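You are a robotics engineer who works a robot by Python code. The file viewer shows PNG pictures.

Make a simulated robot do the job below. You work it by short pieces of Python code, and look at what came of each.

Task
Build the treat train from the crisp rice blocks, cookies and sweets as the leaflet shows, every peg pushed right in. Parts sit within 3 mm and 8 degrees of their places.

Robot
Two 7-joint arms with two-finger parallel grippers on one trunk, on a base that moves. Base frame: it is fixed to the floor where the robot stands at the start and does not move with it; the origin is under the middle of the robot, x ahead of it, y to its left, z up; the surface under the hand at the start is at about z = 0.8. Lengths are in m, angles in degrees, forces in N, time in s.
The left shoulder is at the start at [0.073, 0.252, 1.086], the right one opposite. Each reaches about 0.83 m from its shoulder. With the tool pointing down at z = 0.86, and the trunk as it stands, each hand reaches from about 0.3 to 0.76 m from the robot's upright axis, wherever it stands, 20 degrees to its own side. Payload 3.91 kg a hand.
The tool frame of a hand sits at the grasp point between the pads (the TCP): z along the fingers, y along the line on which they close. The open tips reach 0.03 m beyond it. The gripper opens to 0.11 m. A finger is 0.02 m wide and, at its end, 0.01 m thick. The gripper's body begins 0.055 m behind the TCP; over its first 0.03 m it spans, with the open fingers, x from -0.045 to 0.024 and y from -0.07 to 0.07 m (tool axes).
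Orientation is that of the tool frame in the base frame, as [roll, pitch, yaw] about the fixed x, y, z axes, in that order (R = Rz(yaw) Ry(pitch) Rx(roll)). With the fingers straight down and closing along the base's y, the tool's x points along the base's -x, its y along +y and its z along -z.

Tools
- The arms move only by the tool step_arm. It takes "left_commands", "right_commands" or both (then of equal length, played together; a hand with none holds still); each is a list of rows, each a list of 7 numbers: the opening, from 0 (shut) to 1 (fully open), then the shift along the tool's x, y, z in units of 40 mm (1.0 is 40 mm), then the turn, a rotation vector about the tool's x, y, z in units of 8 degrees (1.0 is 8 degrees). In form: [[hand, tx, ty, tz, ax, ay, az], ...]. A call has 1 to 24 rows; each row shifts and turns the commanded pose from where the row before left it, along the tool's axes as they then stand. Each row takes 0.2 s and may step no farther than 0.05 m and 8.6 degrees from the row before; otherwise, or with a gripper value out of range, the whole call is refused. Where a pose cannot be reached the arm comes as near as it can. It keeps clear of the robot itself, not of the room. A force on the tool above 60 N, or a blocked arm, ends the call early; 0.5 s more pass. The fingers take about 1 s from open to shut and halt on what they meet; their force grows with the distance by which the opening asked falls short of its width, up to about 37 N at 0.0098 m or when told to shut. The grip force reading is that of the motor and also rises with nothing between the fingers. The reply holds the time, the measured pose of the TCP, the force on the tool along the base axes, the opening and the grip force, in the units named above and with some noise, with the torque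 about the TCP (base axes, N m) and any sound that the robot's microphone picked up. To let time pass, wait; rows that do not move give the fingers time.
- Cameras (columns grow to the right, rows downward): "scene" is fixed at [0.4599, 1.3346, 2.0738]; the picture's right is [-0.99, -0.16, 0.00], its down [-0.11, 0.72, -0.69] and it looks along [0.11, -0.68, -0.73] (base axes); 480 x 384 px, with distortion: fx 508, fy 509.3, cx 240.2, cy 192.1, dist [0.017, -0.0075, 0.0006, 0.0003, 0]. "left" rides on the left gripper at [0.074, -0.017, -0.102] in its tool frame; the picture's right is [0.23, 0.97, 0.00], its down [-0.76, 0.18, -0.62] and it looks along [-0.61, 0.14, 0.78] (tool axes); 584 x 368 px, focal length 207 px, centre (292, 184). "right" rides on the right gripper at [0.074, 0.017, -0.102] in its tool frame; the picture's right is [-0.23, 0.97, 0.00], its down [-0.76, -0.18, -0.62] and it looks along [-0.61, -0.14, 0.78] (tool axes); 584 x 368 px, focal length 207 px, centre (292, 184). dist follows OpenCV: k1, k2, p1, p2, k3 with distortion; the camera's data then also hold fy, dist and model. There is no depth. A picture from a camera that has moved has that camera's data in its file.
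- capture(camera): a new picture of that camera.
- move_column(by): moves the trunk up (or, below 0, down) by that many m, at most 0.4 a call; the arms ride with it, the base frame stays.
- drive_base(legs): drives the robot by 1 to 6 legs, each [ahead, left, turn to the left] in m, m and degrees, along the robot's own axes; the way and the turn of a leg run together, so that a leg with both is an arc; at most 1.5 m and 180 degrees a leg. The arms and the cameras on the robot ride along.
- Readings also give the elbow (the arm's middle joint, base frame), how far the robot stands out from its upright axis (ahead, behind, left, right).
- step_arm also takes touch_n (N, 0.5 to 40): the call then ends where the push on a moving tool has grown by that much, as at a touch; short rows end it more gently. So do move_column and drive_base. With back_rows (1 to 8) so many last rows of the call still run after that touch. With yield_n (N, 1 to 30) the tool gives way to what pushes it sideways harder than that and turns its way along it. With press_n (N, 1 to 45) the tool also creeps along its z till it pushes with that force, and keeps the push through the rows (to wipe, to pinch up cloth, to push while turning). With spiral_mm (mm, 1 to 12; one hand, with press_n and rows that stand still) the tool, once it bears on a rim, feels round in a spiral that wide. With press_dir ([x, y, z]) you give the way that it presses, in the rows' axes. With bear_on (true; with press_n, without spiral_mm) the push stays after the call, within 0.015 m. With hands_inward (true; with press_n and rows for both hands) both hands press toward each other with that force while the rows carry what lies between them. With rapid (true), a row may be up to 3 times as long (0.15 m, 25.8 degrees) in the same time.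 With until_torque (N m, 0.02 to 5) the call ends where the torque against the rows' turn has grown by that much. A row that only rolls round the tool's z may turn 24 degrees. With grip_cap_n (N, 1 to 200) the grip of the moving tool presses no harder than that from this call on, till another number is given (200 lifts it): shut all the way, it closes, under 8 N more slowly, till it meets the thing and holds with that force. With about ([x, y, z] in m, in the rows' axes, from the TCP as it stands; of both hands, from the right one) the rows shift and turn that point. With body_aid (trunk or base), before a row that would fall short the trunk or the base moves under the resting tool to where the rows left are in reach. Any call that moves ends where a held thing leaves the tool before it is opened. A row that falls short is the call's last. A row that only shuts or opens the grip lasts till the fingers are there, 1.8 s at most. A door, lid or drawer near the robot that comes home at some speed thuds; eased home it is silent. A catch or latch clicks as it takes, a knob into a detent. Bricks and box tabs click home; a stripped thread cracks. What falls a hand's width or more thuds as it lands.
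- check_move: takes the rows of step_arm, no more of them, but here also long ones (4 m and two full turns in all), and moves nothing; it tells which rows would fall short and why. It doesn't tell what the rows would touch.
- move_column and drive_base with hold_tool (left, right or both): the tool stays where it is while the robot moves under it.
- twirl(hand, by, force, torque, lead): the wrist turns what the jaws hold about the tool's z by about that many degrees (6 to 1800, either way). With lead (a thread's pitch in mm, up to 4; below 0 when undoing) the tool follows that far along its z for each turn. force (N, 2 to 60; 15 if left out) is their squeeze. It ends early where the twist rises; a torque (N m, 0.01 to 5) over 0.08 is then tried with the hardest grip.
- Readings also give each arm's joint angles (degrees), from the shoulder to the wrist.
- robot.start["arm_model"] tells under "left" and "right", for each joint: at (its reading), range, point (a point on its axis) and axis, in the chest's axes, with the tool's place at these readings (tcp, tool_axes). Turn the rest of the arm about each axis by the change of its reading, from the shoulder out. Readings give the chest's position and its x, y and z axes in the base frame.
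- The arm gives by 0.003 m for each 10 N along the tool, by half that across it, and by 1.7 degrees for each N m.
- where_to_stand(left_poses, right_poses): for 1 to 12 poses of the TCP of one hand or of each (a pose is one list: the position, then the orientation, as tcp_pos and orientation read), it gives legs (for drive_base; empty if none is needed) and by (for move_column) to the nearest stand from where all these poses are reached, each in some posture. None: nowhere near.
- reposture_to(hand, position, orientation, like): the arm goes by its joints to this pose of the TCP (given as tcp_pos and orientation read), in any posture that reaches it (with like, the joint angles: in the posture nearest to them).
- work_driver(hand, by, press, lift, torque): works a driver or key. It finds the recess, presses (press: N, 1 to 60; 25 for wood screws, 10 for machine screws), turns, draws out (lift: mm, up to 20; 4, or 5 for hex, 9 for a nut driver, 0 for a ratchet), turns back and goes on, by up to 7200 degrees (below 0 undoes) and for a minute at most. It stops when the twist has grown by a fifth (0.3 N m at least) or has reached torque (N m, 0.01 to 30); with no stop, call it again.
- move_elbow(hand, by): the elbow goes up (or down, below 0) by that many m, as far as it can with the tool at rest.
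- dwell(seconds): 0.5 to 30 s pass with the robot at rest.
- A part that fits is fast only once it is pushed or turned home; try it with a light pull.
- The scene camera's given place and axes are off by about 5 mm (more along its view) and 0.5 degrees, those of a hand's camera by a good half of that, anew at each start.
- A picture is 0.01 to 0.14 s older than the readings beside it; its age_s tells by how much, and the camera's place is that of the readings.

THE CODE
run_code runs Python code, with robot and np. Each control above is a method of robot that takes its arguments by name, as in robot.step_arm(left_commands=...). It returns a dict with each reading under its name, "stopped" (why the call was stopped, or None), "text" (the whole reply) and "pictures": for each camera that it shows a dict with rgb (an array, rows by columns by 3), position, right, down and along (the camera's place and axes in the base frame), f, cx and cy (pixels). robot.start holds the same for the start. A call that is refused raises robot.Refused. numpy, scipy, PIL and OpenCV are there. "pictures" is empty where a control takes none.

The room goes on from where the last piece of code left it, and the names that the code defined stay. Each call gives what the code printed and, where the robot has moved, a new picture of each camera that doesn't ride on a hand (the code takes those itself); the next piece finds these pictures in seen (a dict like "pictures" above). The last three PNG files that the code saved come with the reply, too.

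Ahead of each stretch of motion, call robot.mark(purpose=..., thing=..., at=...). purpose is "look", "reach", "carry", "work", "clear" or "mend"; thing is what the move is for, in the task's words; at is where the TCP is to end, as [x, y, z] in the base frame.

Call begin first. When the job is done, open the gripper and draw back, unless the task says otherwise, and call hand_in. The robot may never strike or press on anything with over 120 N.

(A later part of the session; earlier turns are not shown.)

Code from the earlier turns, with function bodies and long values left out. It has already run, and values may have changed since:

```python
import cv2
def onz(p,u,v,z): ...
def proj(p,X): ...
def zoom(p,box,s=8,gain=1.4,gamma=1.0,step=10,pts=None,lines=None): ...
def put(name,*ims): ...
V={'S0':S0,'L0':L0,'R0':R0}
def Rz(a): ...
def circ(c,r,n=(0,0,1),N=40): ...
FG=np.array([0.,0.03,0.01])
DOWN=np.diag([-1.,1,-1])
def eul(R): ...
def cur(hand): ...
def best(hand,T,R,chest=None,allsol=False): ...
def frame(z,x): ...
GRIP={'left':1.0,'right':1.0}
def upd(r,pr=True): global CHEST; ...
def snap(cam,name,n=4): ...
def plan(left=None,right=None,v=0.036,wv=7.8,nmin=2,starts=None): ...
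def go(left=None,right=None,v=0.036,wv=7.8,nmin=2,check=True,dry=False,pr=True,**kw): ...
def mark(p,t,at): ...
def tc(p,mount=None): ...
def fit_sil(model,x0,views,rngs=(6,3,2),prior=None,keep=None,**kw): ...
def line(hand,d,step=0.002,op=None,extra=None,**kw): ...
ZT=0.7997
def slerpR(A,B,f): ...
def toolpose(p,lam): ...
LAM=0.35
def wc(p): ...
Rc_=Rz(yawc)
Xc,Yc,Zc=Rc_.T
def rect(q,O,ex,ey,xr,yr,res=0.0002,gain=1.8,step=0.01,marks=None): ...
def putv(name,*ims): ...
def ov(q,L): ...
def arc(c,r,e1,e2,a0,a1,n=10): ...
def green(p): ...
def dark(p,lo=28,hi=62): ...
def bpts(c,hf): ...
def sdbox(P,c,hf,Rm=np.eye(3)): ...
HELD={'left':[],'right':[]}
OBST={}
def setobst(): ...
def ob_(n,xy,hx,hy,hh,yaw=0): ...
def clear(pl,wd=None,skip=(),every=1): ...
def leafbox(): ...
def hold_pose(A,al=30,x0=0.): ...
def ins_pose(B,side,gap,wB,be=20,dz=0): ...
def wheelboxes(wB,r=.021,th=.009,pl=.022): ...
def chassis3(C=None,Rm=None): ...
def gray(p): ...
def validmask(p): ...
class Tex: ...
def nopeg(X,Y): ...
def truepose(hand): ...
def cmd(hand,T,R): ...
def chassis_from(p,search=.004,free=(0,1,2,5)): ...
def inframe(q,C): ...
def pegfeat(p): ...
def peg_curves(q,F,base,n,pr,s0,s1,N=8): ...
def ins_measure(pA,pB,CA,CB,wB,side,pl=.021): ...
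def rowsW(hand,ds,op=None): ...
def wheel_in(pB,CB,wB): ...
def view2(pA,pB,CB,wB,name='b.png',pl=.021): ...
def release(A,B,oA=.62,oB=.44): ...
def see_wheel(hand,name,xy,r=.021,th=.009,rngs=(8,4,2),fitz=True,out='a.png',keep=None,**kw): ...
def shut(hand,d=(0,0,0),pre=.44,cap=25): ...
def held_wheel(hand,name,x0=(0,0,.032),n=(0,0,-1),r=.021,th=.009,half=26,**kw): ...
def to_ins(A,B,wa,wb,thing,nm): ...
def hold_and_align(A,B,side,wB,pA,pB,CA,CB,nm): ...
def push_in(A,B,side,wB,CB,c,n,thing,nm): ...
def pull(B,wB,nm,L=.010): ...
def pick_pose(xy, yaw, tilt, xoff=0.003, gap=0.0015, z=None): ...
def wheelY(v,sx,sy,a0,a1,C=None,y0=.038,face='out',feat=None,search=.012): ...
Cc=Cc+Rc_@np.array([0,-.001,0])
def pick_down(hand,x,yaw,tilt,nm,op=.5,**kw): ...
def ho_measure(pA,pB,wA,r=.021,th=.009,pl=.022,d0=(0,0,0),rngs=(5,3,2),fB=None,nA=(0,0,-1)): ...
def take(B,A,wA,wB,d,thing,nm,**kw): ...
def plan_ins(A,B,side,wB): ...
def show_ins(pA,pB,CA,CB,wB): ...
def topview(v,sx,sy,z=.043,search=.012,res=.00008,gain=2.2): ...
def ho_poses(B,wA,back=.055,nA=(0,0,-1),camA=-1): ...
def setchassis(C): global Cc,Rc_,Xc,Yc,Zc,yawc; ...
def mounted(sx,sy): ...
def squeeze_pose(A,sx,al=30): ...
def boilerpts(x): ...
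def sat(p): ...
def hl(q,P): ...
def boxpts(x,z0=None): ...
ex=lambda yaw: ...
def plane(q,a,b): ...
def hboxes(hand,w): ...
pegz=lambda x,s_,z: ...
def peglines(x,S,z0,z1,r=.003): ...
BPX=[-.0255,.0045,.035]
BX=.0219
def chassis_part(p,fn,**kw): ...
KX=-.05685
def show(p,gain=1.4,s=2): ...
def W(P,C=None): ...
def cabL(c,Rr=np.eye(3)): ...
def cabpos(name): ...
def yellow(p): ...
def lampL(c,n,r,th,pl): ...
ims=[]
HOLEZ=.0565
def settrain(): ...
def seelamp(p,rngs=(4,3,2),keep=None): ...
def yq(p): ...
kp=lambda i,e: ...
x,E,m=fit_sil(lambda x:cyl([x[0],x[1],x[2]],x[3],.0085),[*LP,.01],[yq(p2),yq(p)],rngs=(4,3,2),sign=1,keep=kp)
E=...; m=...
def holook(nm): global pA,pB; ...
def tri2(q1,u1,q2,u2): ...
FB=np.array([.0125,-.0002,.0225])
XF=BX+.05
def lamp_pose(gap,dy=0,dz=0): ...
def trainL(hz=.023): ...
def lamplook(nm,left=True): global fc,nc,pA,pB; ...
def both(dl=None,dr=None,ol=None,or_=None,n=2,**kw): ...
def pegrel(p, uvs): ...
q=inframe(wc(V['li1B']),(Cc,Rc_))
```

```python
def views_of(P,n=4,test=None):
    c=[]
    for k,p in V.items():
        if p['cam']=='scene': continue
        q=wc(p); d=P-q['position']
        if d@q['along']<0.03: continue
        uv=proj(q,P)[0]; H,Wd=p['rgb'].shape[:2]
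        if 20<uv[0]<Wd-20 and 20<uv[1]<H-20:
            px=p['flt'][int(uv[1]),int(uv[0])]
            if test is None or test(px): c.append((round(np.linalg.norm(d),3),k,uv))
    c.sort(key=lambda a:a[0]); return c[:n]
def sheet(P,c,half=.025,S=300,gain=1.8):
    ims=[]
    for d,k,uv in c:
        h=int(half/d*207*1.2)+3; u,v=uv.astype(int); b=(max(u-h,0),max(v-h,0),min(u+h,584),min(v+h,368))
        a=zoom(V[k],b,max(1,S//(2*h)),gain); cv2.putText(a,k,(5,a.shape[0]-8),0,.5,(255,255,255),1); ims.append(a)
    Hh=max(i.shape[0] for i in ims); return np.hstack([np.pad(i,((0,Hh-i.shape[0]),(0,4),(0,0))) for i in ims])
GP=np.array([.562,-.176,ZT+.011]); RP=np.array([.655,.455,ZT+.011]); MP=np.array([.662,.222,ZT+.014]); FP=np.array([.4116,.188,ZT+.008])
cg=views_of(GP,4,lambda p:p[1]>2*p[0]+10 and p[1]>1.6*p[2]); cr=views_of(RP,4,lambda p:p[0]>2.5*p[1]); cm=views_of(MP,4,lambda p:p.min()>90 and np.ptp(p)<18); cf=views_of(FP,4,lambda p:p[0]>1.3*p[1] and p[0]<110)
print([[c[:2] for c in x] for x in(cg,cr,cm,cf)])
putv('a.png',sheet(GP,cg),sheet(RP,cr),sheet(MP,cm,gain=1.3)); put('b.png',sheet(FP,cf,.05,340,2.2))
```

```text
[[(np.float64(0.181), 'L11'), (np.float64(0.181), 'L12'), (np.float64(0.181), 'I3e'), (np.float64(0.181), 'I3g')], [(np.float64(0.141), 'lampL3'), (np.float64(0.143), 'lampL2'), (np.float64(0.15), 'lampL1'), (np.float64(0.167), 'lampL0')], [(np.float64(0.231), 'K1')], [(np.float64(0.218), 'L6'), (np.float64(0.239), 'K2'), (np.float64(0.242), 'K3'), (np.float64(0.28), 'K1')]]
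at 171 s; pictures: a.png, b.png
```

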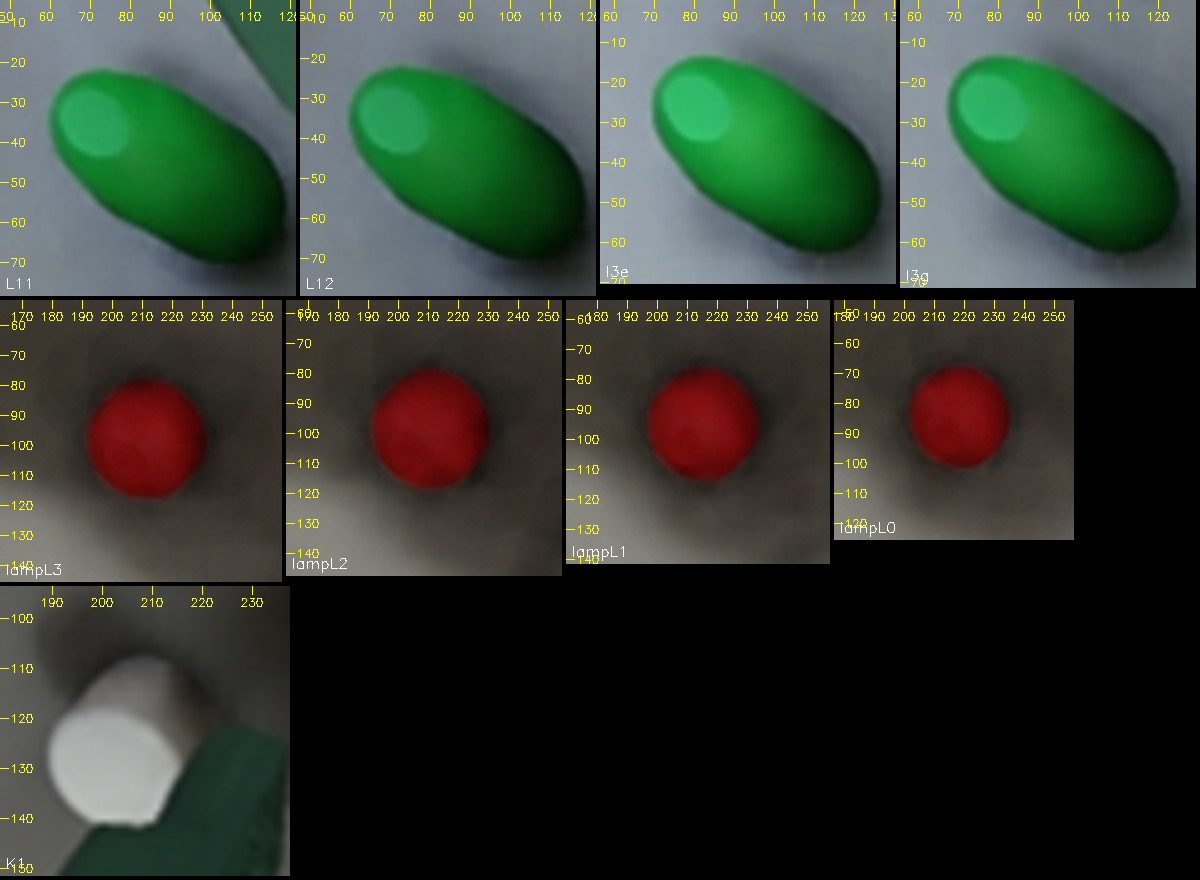

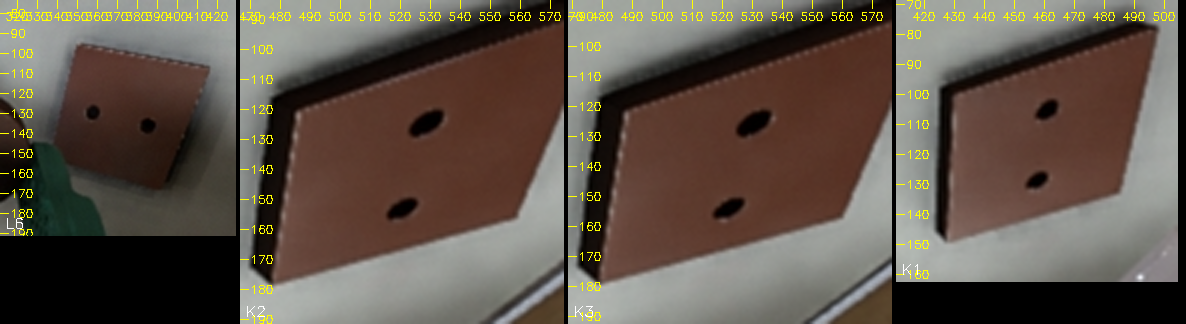

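```python
def gum(c,R=.011,H=.022,rt=.004,n=(0,0,1),pw=2.0):
    zs=np.linspace(0,1,9)**.7; k=(1-(rt/R)**2)
    return np.vstack([circ(np.array(c)+np.array(n)*H*z,R*np.sqrt(1-k*z**pw),n,36) for z in zs])
def cq(p,col,q=None):
    q=dict(wc(p) if q is None else q); f=p['flt']
    s={'g':(f[...,1]-f[...,0])/(f[...,1]+f[...,0]+12),'r':(f[...,0]-f[...,1])/(f[...,1]+f[...,0]+12)}[col]
    q['flt']=np.repeat((1-np.clip(s/.7,0,1))[...,None]*200+20,3,-1); return q
vs=['L11','I3e','cabR0']
x,E,m=fit_sil(lambda x:gum([x[0],x[1],ZT],x[2],x[3],x[4],pw=x[5]*100),[.562,-.176,.011,.022,.004,.02],[cq(V[k],'g') for k in vs],rngs=(6,3,2),sign=1); print(x,m)
ims=[]
for k,e in zip(vs,E):
    q=wc(V[k]); u,v=proj(q,GP)[0].astype(int); ims.append(zoom(V[k],(max(u-40,0),max(v-35,0),u+40,v+35),5,1.6,lines=hl(q,gum([x[0],x[1],ZT],x[2],x[3],x[4],pw=x[5]*100))+ov(q,[circ([x[0],x[1],ZT+x[3]],x[4])])))
put('a.png',*ims); GX=x
```

```text
code128:3: RuntimeWarning: divide by zero encountered in scalar power
  return np.vstack([circ(np.array(c)+np.array(n)*H*z,R*np.sqrt(1-k*z**pw),n,36) for z in zs])
code128:3: RuntimeWarning: invalid value encountered in sqrt
  return np.vstack([circ(np.array(c)+np.array(n)*H*z,R*np.sqrt(1-k*z**pw),n,36) for z in zs])
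Traceback (most recent call last):
  File "code128", line 9, in <module>
    x,E,m=fit_sil(lambda x:gum([x[0],x[1],ZT],x[2],x[3],x[4],pw=x[5]*100),[.562,-.176,.011,.022,.004,.02],[cq(V[k],'g') for k in vs],rngs=(6,3,2),sign=1); print(x,m)
          ~~~~~~~^^^^^^^^^^^^^^^^^^^^^^^^^^^^^^^^^^^^^^^^^^^^^^^^^^^^^^^^^^^^^^^^^^^^^^^^^^^^^^^^^^^^^^^^^^^^^^^^^^^^^^^^^^^^^^^^^^^^^^^^^^^^^^^^^^^^^^^^
  File "code15", line 38, in fit_sil
    s=least_squares(f,x,loss='cauchy',f_scale=0.4,x_scale=1e-3,diff_step=None); x=s.x
  File "code15", line 35, in f
    o=[sd_hull(hull_pts(q,model(y)),e) for q,e in zip(views,E)]
               ~~~~~~~~^^^^^^^^^^^^
  File "code15", line 15, in hull_pts
    uv=proj(q,P3); hl=uv[ConvexHull(uv).vertices]; return hl
                         ~~~~~~~~~~^^^^
ValueError: Points cannot contain NaN
at 171 s; pictures: none, as the robot has not moved
```

```python
def gum(c,R=.011,H=.022,rt=.004,n=(0,0,1),pw=2.0):
    zs=np.linspace(0,1,9)**.7; k=(1-(rt/R)**2)
    return np.vstack([circ(np.array(c)+np.array(n)*H*z,R*np.sqrt(max(1e-4,1-k*z**pw)),n,36) for z in zs])
for pw in(2,2.5,3):
    x,E,m=fit_sil(lambda x:gum([x[0],x[1],ZT],x[2],x[3],x[4],pw=pw),[.562,-.176,.011,.022,.004],[cq(V[k],'g') for k in vs],rngs=(6,3,2),sign=1,prior=[.01,.01,.003,.005,.0005]); print(pw,x,m)
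    if pw==2: GX=x
x=GX; ims=[]
for k,e in zip(vs,E):
    q=wc(V[k]); u,v=proj(q,GP)[0].astype(int); ims.append(zoom(V[k],(max(u-40,0),max(v-35,0),u+40,v+35),5,1.6,lines=hl(q,gum([x[0],x[1],ZT],x[2],x[3],x[4]))+ov(q,[circ([x[0],x[1],ZT+x[3]],x[4])])))
put('a.png',*ims)
```

```text
2 [ 0.5626 -0.1758  0.0101  0.0205  0.0038] 0.4750497078534478
2.5 [ 0.5625 -0.1757  0.0101  0.0197  0.0045] 0.39865951195971217
3 [ 0.5624 -0.1757  0.01    0.021   0.0013] 0.29398732442705966
at 171 s; pictures: a.png
```

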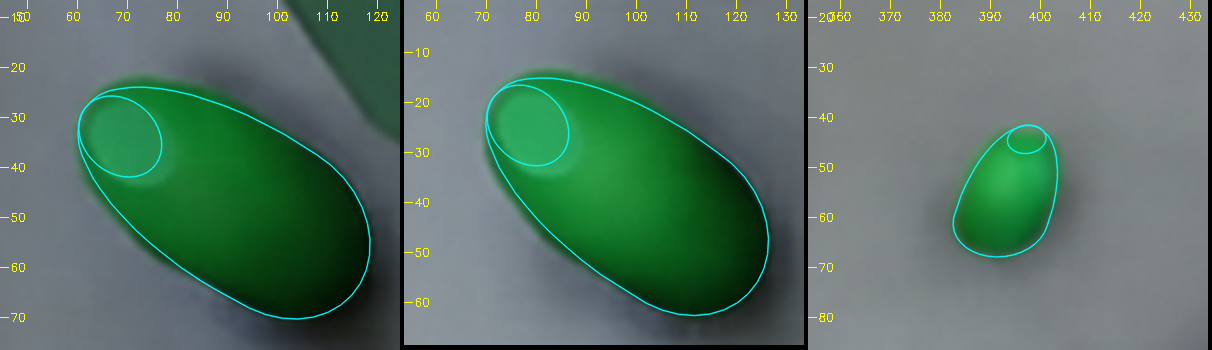

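```python
GR,GH=.0101,.0198
gumm=lambda c,n=(0,0,1):gum(c,GR,GH,.0042,n,3.2)
GP=np.array([.5625,-.1757,ZT]); FP=np.array([.4116,.188,ZT])
HELD['right']=[]
OBST['lampm']=(W([XF+.003,.002,HOLEZ]),np.array([.004,.01,.01]),Rc_)
RG=frame(-Zc,-Xc); RF=Rz(116.9)@DOWN
tl0,Rl0=cur('left'); tr0,Rr0=cur('right')
gF=FP+[0,0,FG[1]+.001]; gG=GP+[0,0,FG[1]+.001]
wl_=[(tl0-Rl0[:,2]*.05+[0,0,.01],Rl0,.68),(gF+[.015,-.05,.085],slerpR(Rl0,RF,.75),.74),(gF+[0,0,.04],RF,.76)]
wr_=[(tr0+Xc*.012+[0,0,.035],Rr0,.36),(np.array([.51,-.19,.925]),RG,.38),(gG+[0,0,.04],RG,.38)]
G0=dict(GRIP); GRIP.update(left=.68,right=.36)
pl=go(left=wl_,right=wr_,dry=True,v=.03); clear(pl); GRIP.update(G0)
print(best('left',gF,RF),best('right',gG,RG))
```

```text
11 rows: every row is in reach
{'hands': (47, 0), 'l-cab': (9, 0), 'r-green': (20, 10), 'r-m11': (20, 0), 'r-m1-1': (20, 0), 'r-boiler': (4, 0), 'r-bpegs': (9, 3), 'r-lampm': (10, 0)}
(19, [118, 48, -99, 125, -98, 82, 15], [0.32, 0.48, 1.07]) (34, [119, 33, -98, 89, -92, 81, -23], [0.37, -0.41, 1.07])
at 171 s; pictures: scene
```

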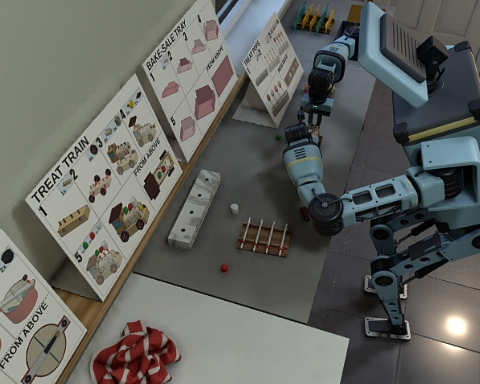

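```python
mark('clear','yellow lamp',tr0+Xc*.018+[0,0,.045])
dl=(Rl0.T@(-Xc*.002)/.04).tolist(); dr=(Rr0.T@(Xc*.0008)/.04).tolist()
r=upd(robot.step_arm(left_commands=[[0]+dl+[0,0,0]]*2+[[0,0,0,0,0,0,0],[0,0,0,0,0,0,0],[.68,0,0,0,0,0,0]],right_commands=[[0]+dr+[0,0,0]]*2+[[.36,0,0,0,0,0,0]]*3))
GRIP.update(left=.68,right=.36)
lamplook('li5')
tl0,Rl0=cur('left'); tr0,Rr0=cur('right')
wl_[0]=(tl0-Rl0[:,2]*.05+[0,0,.01],Rl0,.68); wr_[0]=(tr0+Xc*.018+[0,0,.045],Rr0,.36); wr_[1]=(np.array([.50,-.205,.93]),RG,.38)
pl=go(left=wl_,right=wr_,dry=True,v=.03); clear(pl)
```

```text
l [0.4614, -0.0489, 0.888] [-179.8, -41.7, -101.0] F [0.1, -0.2, 0.4] w 0.0748 0.1 q [102, 24, -76, 102, -86, 62, -30]
r [0.4328, -0.199, 0.8796] [-179.8, -0.5, 79.1] F [0.3, -0.4, 0.3] w 0.0394 0.1 q [114, 49, -86, 122, -94, 91, -6]
  > left joints allow a turn about the tool's z of: [140.0, -200.0]
  > right joints allow a turn about the tool's z of: [180.0, -160.0]
  > stops so far: 1
lamp face: gap,y,dz [-2.5  0.9 -0. ] axis [-1.     0.004 -0.002]
left tip [-51.1   0.4  65.4]
11 rows: every row is in reach
{'hands': (49, 0), 'l-cab': (9, 0), 'r-green': (20, 10), 'r-m11': (21, 0), 'r-m1-1': (21, 0), 'r-boiler': (4, 0), 'r-bpegs': (19, 4), 'r-lampm': (9, 0)}
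at 173 s; pictures: scene, b.png, a.png
```

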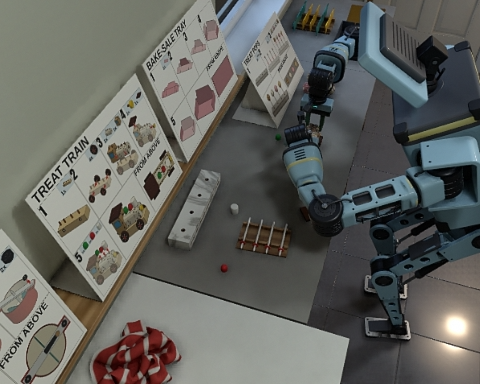

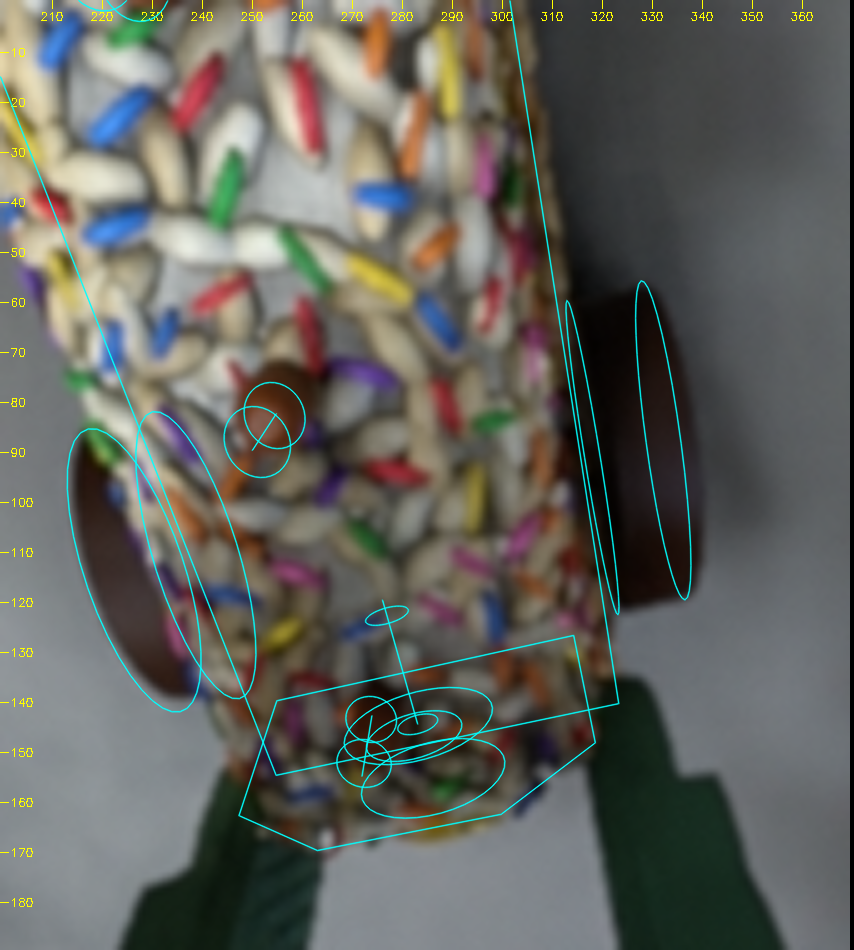

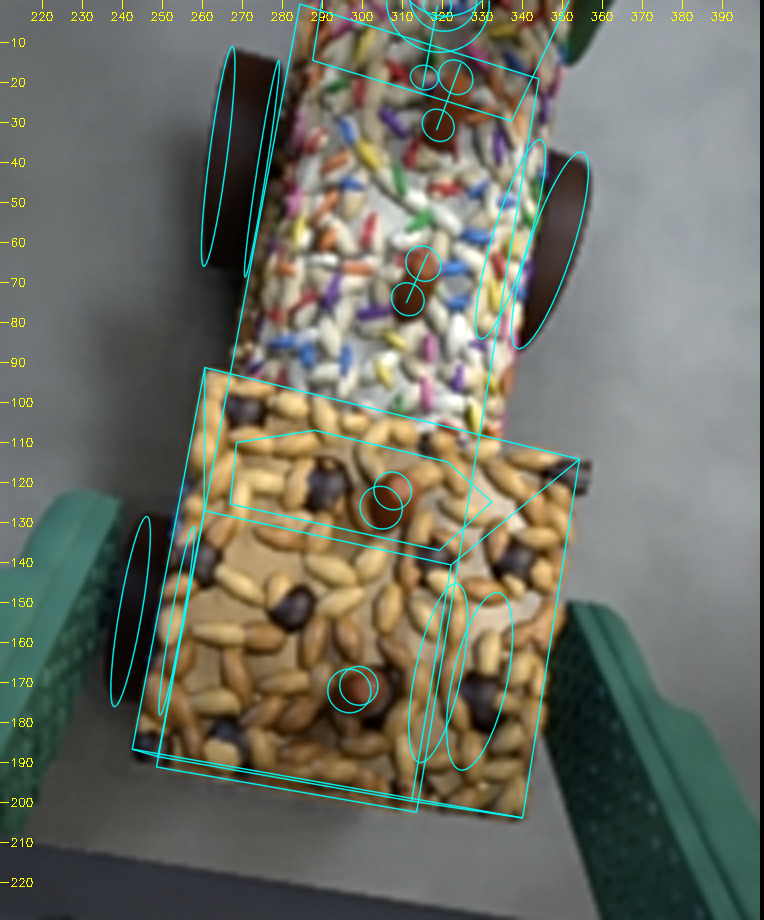

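```python
mark('reach','roof and green gumdrop',gF)
r=go(left=wl_,right=wr_,v=.03)
pl_=snap('left','roofL0'); pr_=snap('right','grR0'); ps_=snap('scene','S9')
def roofL(c,yaw,hx=.03,hy=.03,th=.008):
    R=Rz(yaw); L=[c+np.array([[hx,hy,z],[hx,-hy,z],[-hx,-hy,z],[-hx,hy,z],[hx,hy,z]])@R.T for z in(0,th)]
    return L+[c+circ([s*.013,0,th],.0033)@R.T for s in(-1,1)]
put('a.png',zoom(pl_,(190,30,400,210),5,2,lines=ov(wc(pl_),roofL(FP,116.9))))
put('b.png',zoom(pr_,(0,0,400,220),3,1.5,lines=hl(wc(pr_),gumm(GP))))
```

```text
l [0.4104, 0.1892, 0.8724] [-179.9, 0.0, -63.0] F [0.7, 0.2, -0.7] w 0.0832 0.1 q [113, 49, -87, 126, -95, 91, 14]
r [0.5613, -0.1743, 0.872] [179.7, 0.2, 79.1] F [0.0, 0.5, 0.1] w 0.0417 0.1 q [115, 34, -86, 90, -95, 91, -23]
  > left joints allow a turn about the tool's z of: [180.0, -160.0]
  > right joints allow a turn about the tool's z of: [190.0, -140.0]
  > stops so far: 1
at 176 s; pictures: scene, a.png, b.png
```

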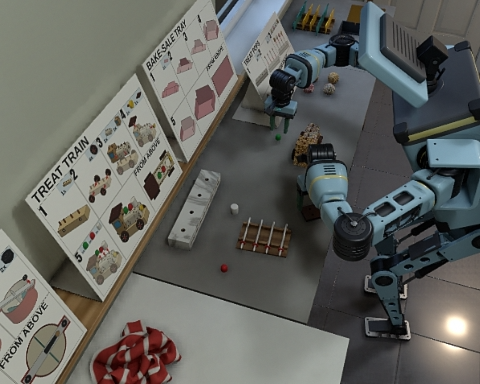

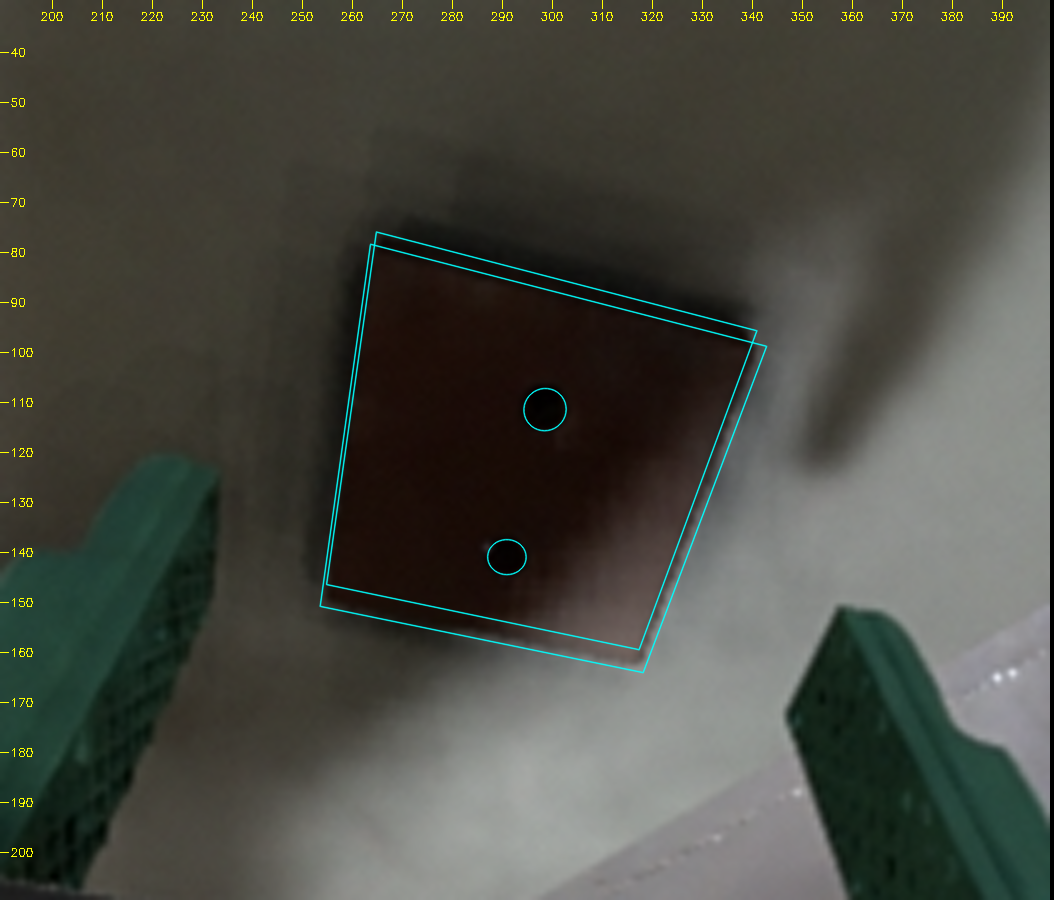

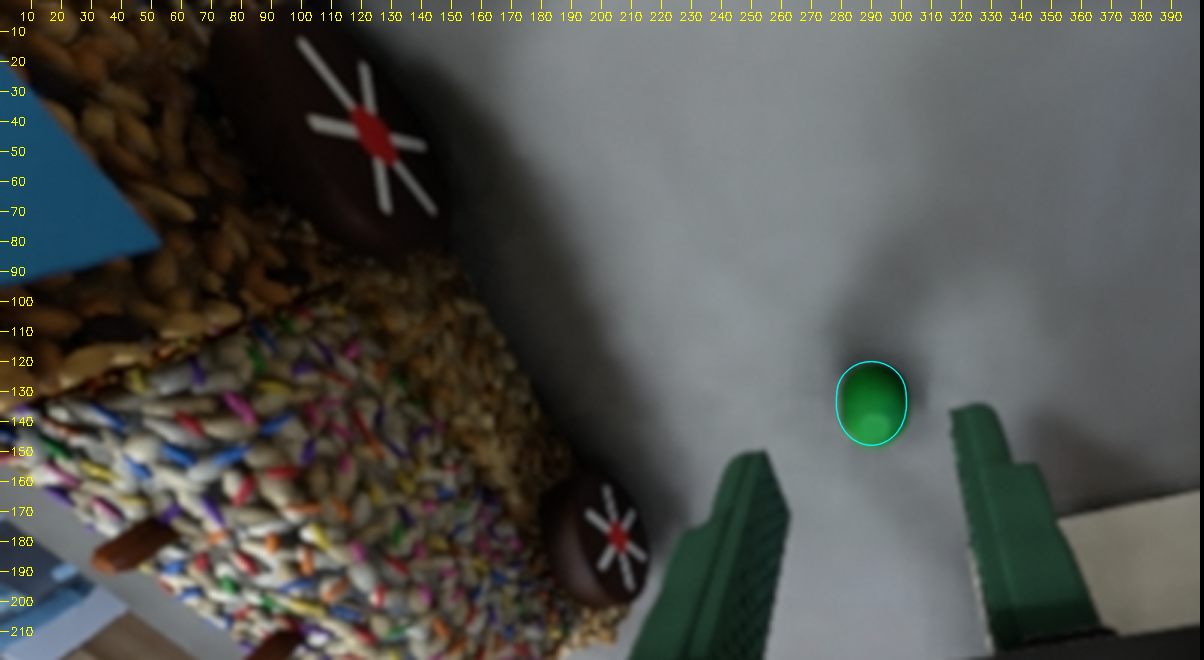

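```python
q=inframe(wc(pr_),(Cc,Rc_)); print(q['position'])
a=rect(q,np.array([0,.027,0]),np.array([-1.,0,0]),np.array([0,0,1.]),(-.1,.09),(0,.1),.00017,gain=2.6,step=.01)
put('a.png',a)
b=rect(q,np.array([0,.009,0]),np.array([-1.,0,0]),np.array([0,0,1.]),(-.1,-.03),(.03,.1),.00012,gain=2.2,step=.01)
put('b.png',b,zoom(pr_,(120,180,230,270),6,2))
x,E,m=fit_sil(lambda x:gumm([x[0],x[1],ZT]),GP[:2],[cq(pr_,'g')],rngs=(4,3,2),sign=1); print(x,m); GP=np.array([*x,ZT])
put('c.png',rect(wc(pl_),FP+[0,0,.008],Rz(116.9)[:,1],-Rz(116.9)[:,0],(-.04,.04),(-.04,.04),.00012,gain=4,step=.01))
```

```text
[-0.0394  0.1423  0.1706]
[ 0.5624 -0.1769] 0.7475338972555183
at 176 s; pictures: a.png, b.png, c.png
```

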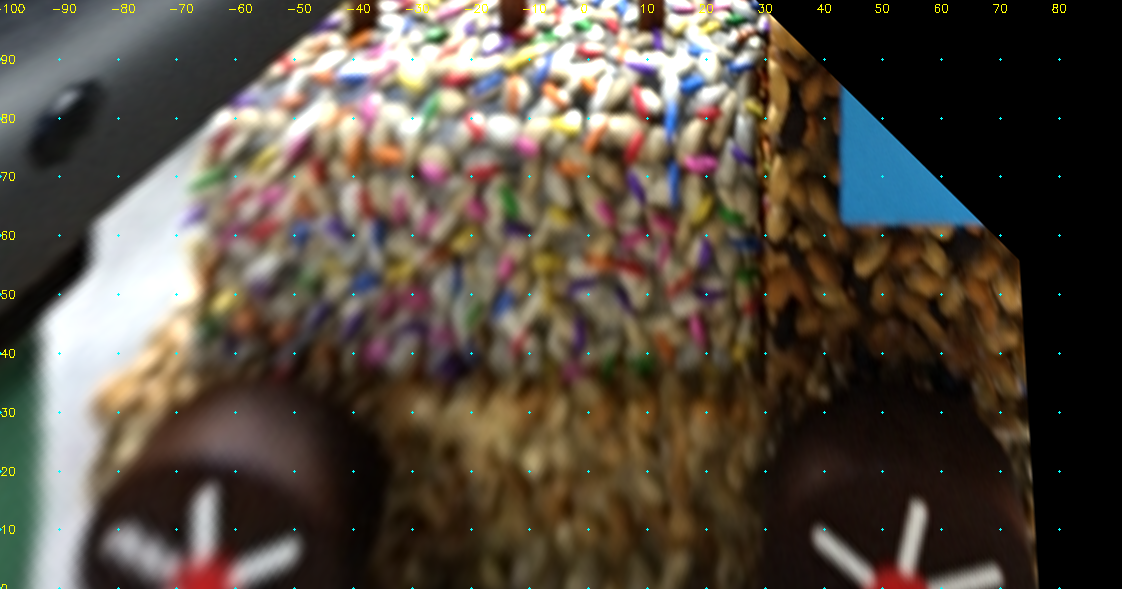

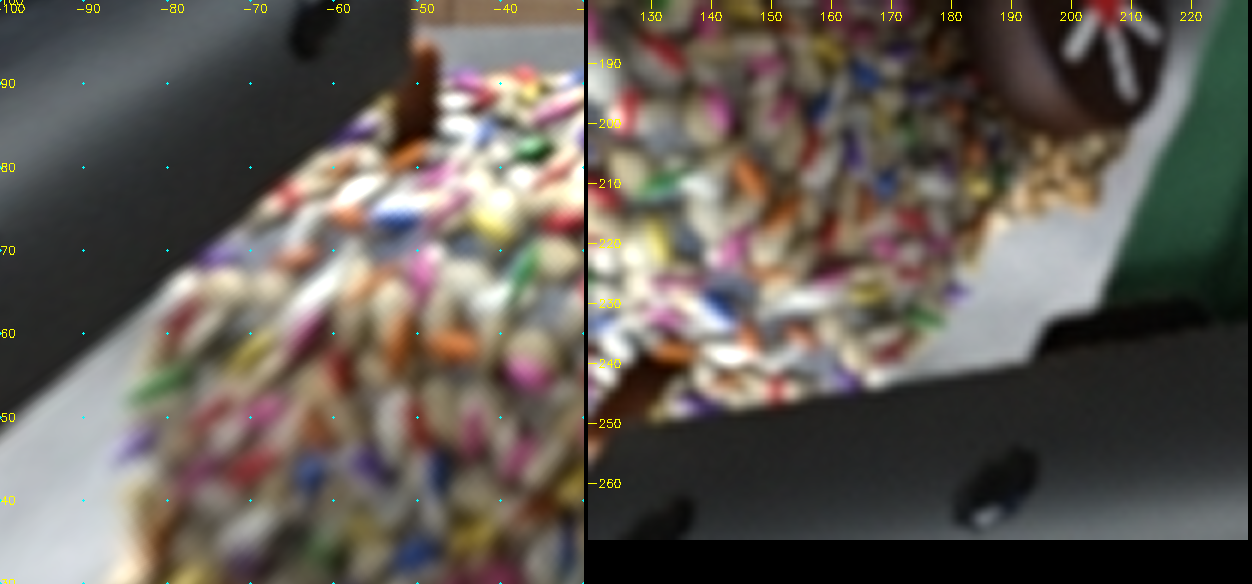

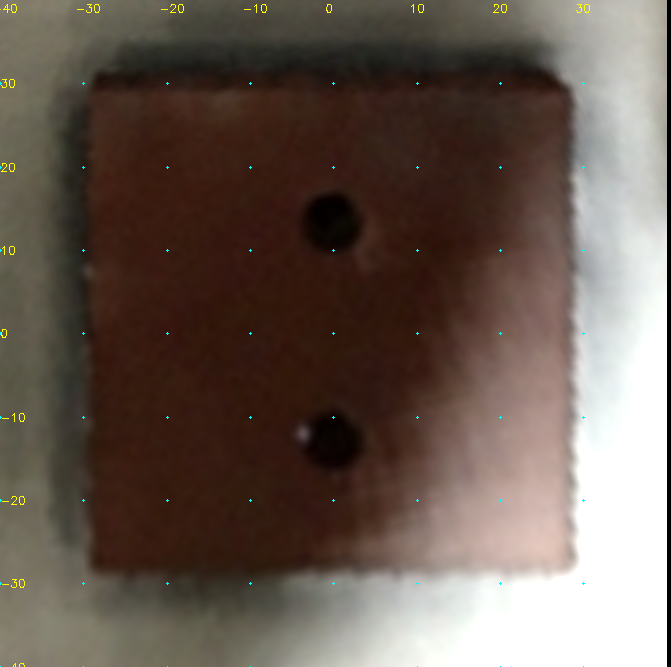

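```python
FP=FP+Rz(116.9)@np.array([-.0003,-.0002,0])
put('c.png',zoom(pr_,(265,110,315,160),12,1.5,lines=hl(wc(pr_),gumm(GP)),pts=E[0]))
GP=np.array([.5627,-.1765,ZT])
gF=FP+[0,0,FG[1]+.001]; gG=GP+[0,0,FG[1]+.001]
r=go(left=[cmd('left',gF+[0,0,.004],RF)+(.66,)],right=[cmd('right',gG+[0,0,.004],RG)+(.3,)],v=.015)
pl_=snap('left','roofL1'); pr_=snap('right','grR1')
t1,R1=toolpose(pl_,LAM); t2,R2=toolpose(pr_,LAM); print('left to go',R1.T@(gF-t1),np.round(eul(RF.T@R1),2),'right to go',R2.T@(gG-t2),np.round(eul(RG.T@R2),2))
put('a.png',rect(wc(pl_),FP+[0,0,.008],Rz(116.9)[:,1],-Rz(116.9)[:,0],(-.045,.045),(-.04,.04),.00012,gain=4,step=.01))
put('b.png',zoom(pr_,(245,120,330,195),10,1.8,lines=hl(wc(pr_),gumm(GP))+ov(wc(pr_),[circ(GP+[0,0,GH],.0042)])))
```

```text
l [0.4117, 0.1863, 0.8346] [179.9, 0.2, -63.2] F [-0.4, -0.6, -0.8] w 0.072 0.1 q [111, 48, -90, 125, -100, 88, 14]
r [0.5643, -0.1766, 0.8344] [179.9, -0.3, 79.5] F [0.6, 0.3, -0.2] w 0.0337 0.1 q [112, 34, -87, 89, -97, 87, -24]
  > left joints allow a turn about the tool's z of: [180.0, -160.0]
  > right joints allow a turn about the tool's z of: [200.0, -140.0]
  > stops so far: 1
left to go [-0.0009 -0.001   0.0035] [-0.07 -0.24  0.03] right to go [-0.0004 -0.0019  0.0029] [-0.08  0.3  -0.32]
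at 177 s; pictures: scene, c.png, a.png, b.png
```

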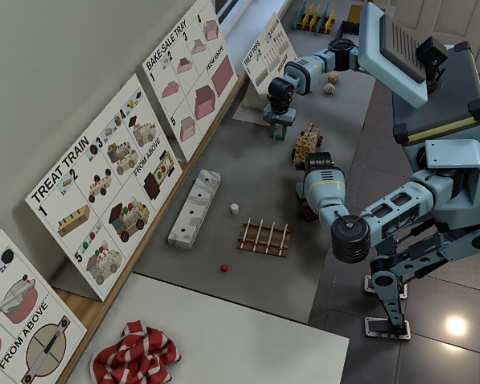

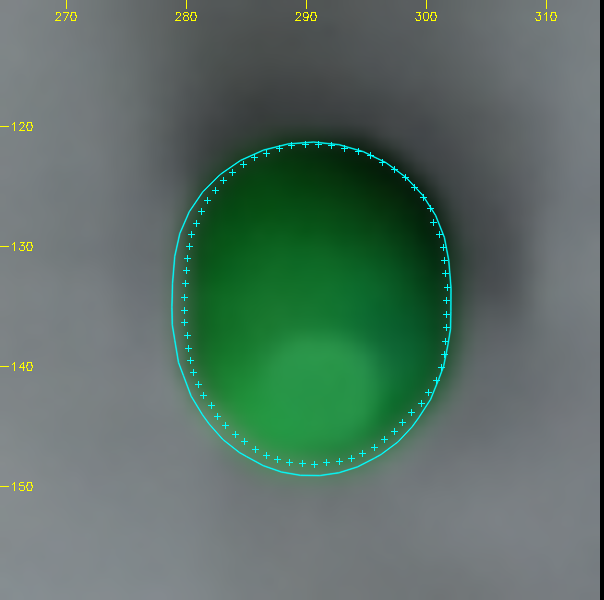

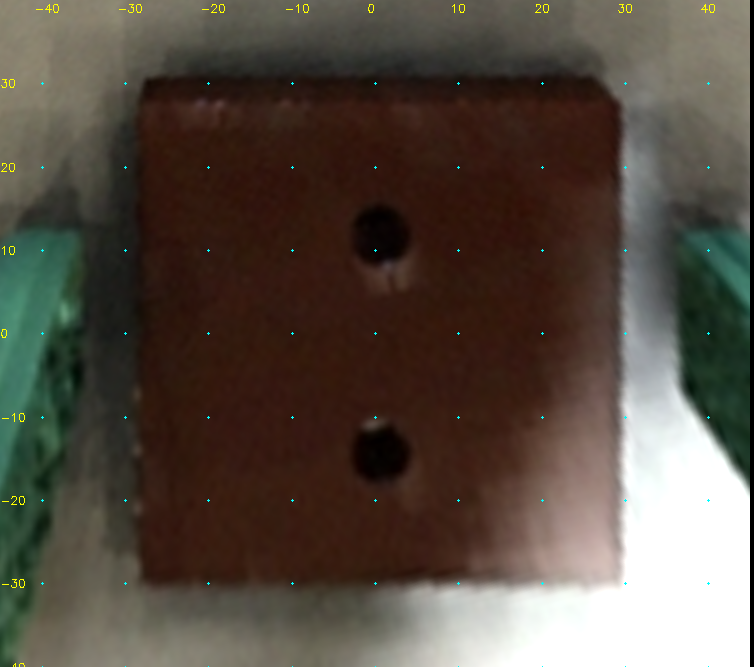

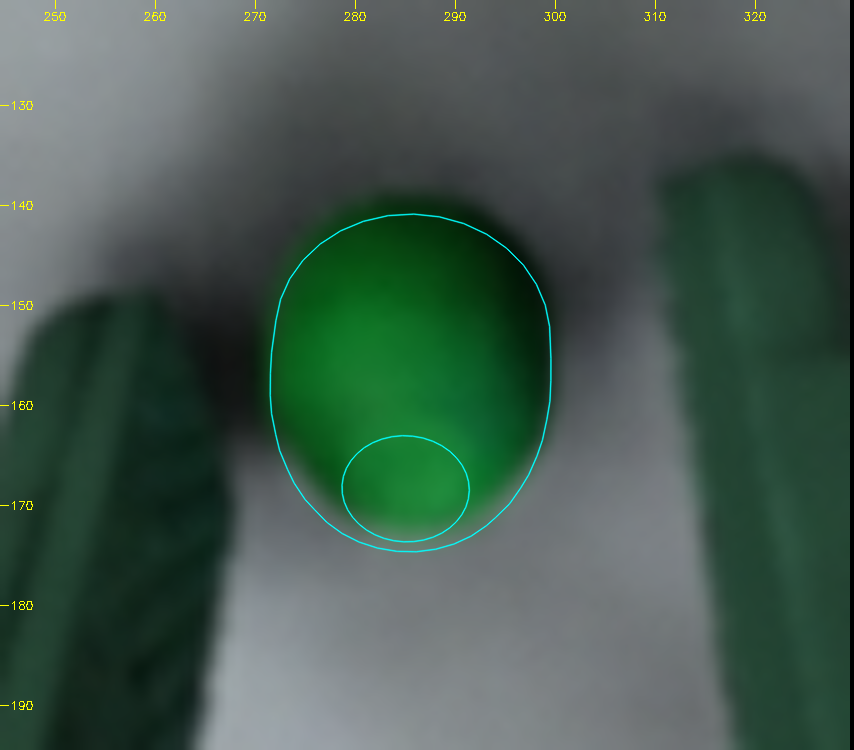

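```python
rl=[[.6]+(np.array([-.0015,-.0003,.0028])/.04).tolist()+[0,0,0],[0,0,0,0,0,0,0]]
rr=[[.25]+(np.array([.001,-.0012,.0022])/.04).tolist()+[0,0,0],[0,0,0,0,0,0,0]]
r=upd(robot.step_arm(left_commands=rl,right_commands=rr,grip_cap_n=20)); GRIP.update(left=0,right=0)
pl_=snap('left','roofL2'); pr_=snap('right','grR2')
t1,R1=toolpose(pl_,LAM); t2,R2=toolpose(pr_,LAM); print('roof bottom in tool',R1.T@(FP-t1),'green',R2.T@(GP-t2))
zf=(R1.T@(FP-t1))[2]; zg=(R2.T@(GP-t2))[2]
put('a.png',rect(tc(pl_),np.array([0,0,zf-.008]),np.array([0,1.,0]),np.array([1.,0,0]),(-.045,.045),(-.04,.04),.00012,gain=4,step=.01))
put('b.png',zoom(pr_,(245,120,330,195),10,1.8,lines=hl(tc(pr_),gumm([0,0,zg],(0,0,-1)))+ov(tc(pr_),[circ([0,0,zg-GH],.0042)])))
```

```text
l [0.4117, 0.1891, 0.8317] [-180.0, 0.2, -63.2] F [0.1, 0.3, 1.0] w 0.0572 18.3 q [111, 48, -91, 125, -100, 87, 14]
r [0.5632, -0.1748, 0.8338] [179.9, -0.3, 79.5] F [-0.5, 0.0, 0.4] w 0.0196 18.4 q [112, 34, -87, 89, -98, 87, -24]
  > left joints allow a turn about the tool's z of: [180.0, -160.0]
  > right joints allow a turn about the tool's z of: [200.0, -140.0]
  > stops so far: 1
roof bottom in tool [0.0012 0.0003 0.0311] green [-0.0019 -0.0004  0.0325]
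at 179 s; pictures: scene, a.png, b.png
```

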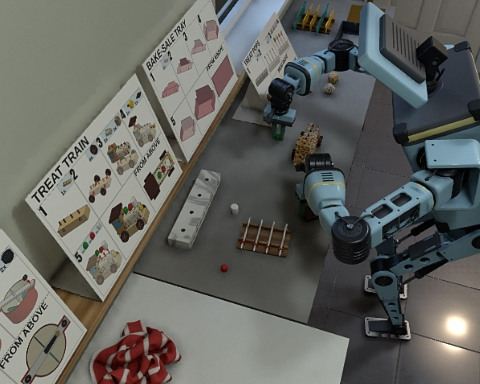

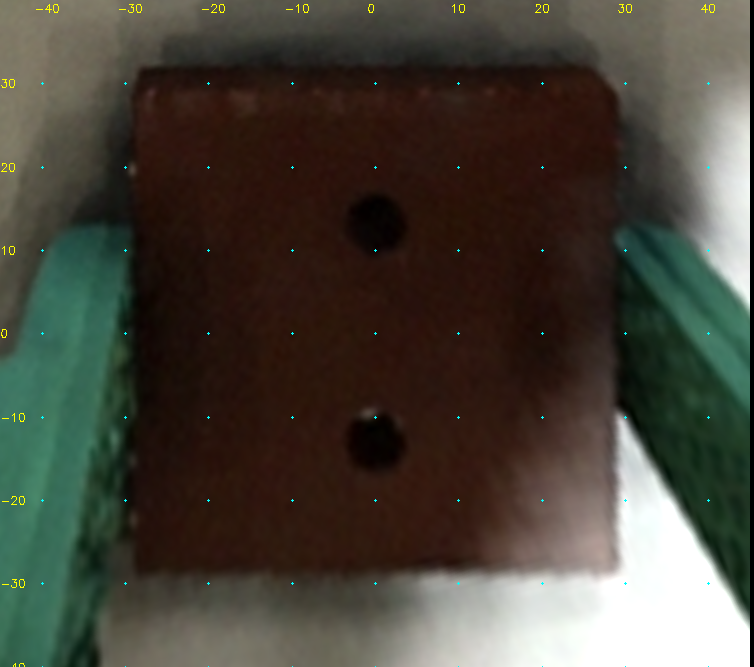

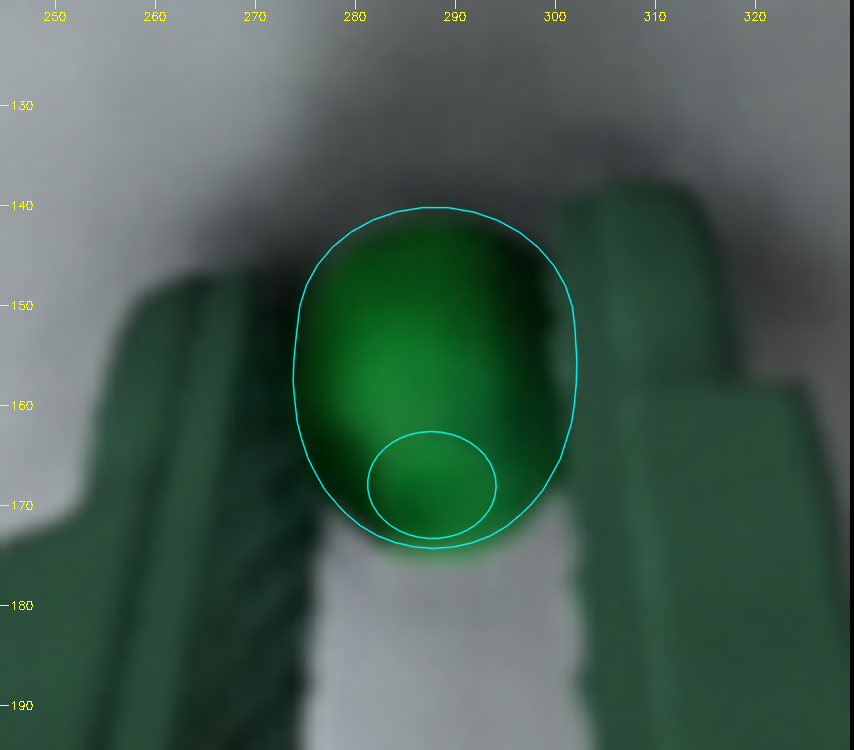

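```python
Cc=Cc+Rc_@np.array([-.0017,.0006,0]); settrain(); OBST['lampm']=(W([XF+.006,0,HOLEZ]),np.array([.004,.01,.01]),Rc_)
OBST.pop('roof',None); OBST.pop('green',None)
HELD['left']=[(np.array([0,0,zf-.004]),np.array([.029,.029,.004]))]; HELD['right']=[(np.array([-.0008,0,zg-.01]),np.array([.01,.01,.01]))]
KT=.096; Rp=frame(-Zc,Xc); sF=W([KX,0,KT+zf])
tl0,Rl0=cur('left')
wl_=[(tl0+[0,-.01,.07],Rl0),(sF-Xc*.10+[0,0,.035],slerpR(Rl0,Rp,.8)),(sF-Xc*.034+[0,0,.02],Rp)]
pl=go(left=wl_,dry=True,v=.03); clear(pl)
clear(plan(left=[(sF,Rp)],starts={'left':wl_[-1]}))
```

```text
12 rows: every row is in reach
{'hands': (33, 9), 'l-table': (12, 0), 'l-cab': (20, 11), 'l-kpegs': (11, 11)}
{'hands': (22, 2), 'l-boiler': (16, 2), 'l-bpegs': (21, 2), 'l-cab': (2, 2), 'l-kpegs': (3, 1)}
at 179 s; pictures: scene
```

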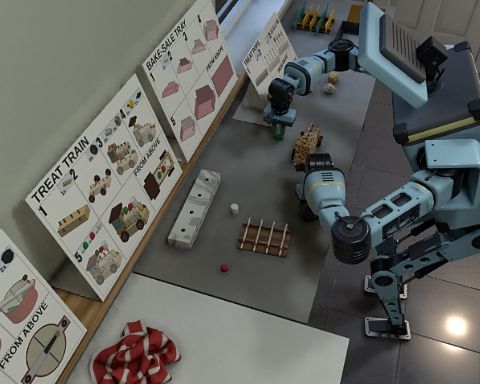

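```python
mark('carry','roof',sF)
r=go(left=wl_,v=.03)
def rooflook(nm,box=(220,0,400,190)):
    global pl_,rc
    pl_=snap('left',nm,3); t,Rm=toolpose(pl_,LAM); Rr=Rc_.T@Rm; rc=Rc_.T@(t-Cc)+Rr@np.array([.0003,.0001,zf])
    print('roof bottom centre rel seat',np.round((rc-[KX,0,KT])*1000,1),np.round(eul(Rr),2))
    q=inframe(wc(pl_),(Cc,Rc_))
    put('a.png',zoom(pl_,box,5,1.6,lines=ov(q,trainL()+cabL(np.array([KX,0,.034])))+ov(tc(pl_),[circ([.0003+s*.013,.0001,zf-.008],.0035) for s in(-1,1)])))
    return q
q=rooflook('roofL3')
put('b.png',rect(q,np.array([0,0,.1025]),np.array([0,-1.,0]),np.array([1.,0,0]),(-.035,.035),(-.085,-.015),.0001,gain=1.8,step=.005))
```

```text
l [0.4654, -0.0272, 0.9489] [180.0, -0.1, -100.9] F [-0.6, -0.1, 0.0] w 0.0572 18.3 q [123, 9, -84, 93, -87, 96, -16]
r [0.5631, -0.1749, 0.8337] [179.9, -0.3, 79.5] F [-0.6, 0.1, 0.8] w 0.0196 18.2 q [111, 33, -88, 88, -98, 87, -24]
  > left joints allow a turn about the tool's z of: [150.0, -190.0]
  > stops so far: 1
roof bottom centre rel seat [-33.5  -0.4  21.1] [-179.99   -0.08   -0.04]
at 181 s; pictures: scene, a.png, b.png
```

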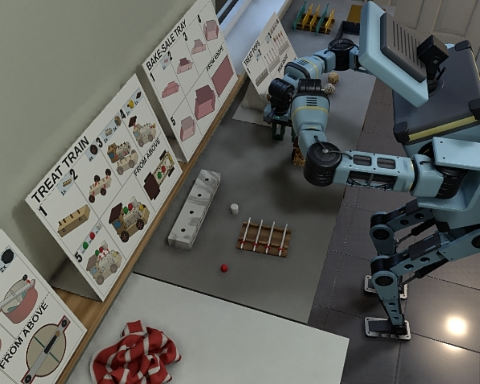

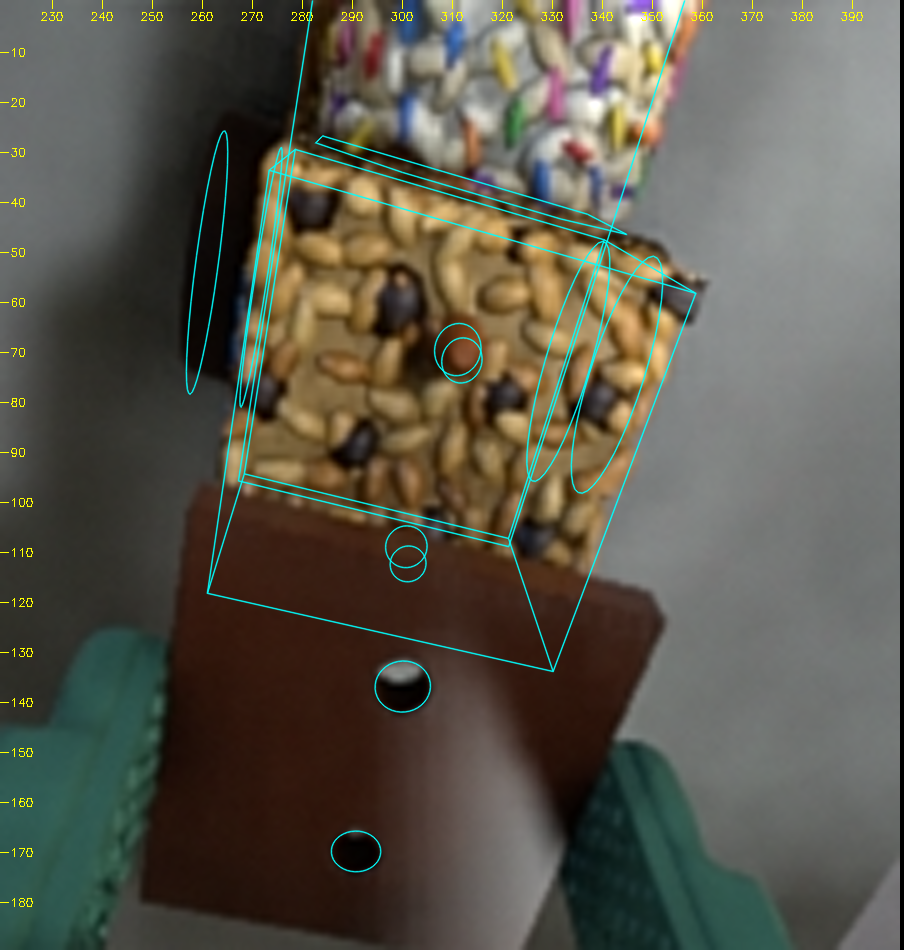

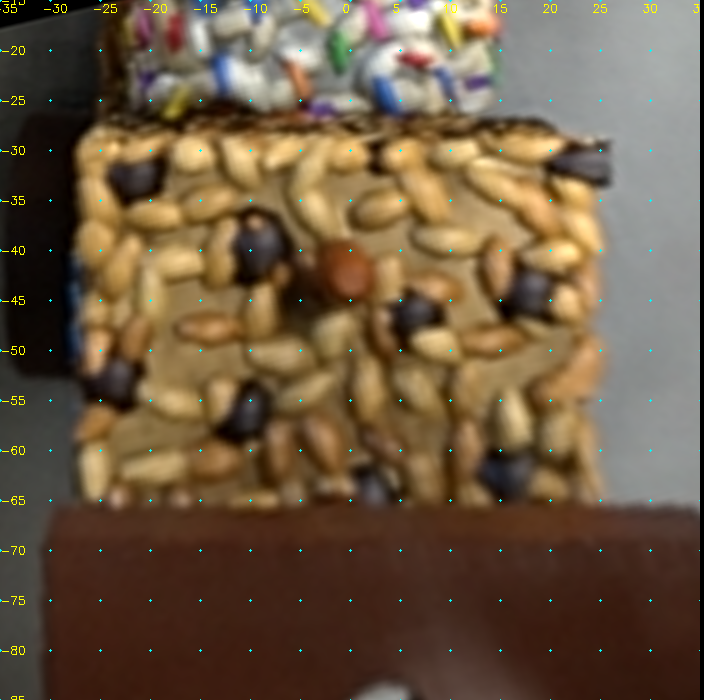

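```python
q0=q
t,Rm=cur('left'); r=go(left=[(t+Rc_@np.array([.0348,.0005,-.0085]),Rm)],v=.012)
q=rooflook('roofL4',(220,0,400,200))
a=rect(q0,np.array([0,0,.078]),np.array([0,-1.,0]),np.array([1.,0,0]),(-.03,.03),(-.04,.01),.0001,gain=1.6,step=.005)
b=rect(q,np.array([0,0,.078]),np.array([0,-1.,0]),np.array([1.,0,0]),(-.03,.03),(-.04,.01),.0001,gain=1.6,step=.005)
put('b.png',a,b)
```

```text
l [0.4594, -0.063, 0.94] [-180.0, -0.1, -100.8] F [0.1, 0.4, -1.0] w 0.0572 18.8 q [122, 3, -85, 88, -88, 95, -15]
r [0.5632, -0.1749, 0.8338] [179.9, -0.3, 79.5] F [0.3, 0.1, 0.2] w 0.0196 18.4 q [111, 33, -88, 88, -98, 87, -24]
  > left joints allow a turn about the tool's z of: [150.0, -190.0]
  > stops so far: 1
roof bottom centre rel seat [ 2.3  0.8 12.6] [-179.99   -0.11    0.03]
at 183 s; pictures: scene, a.png, b.png
```

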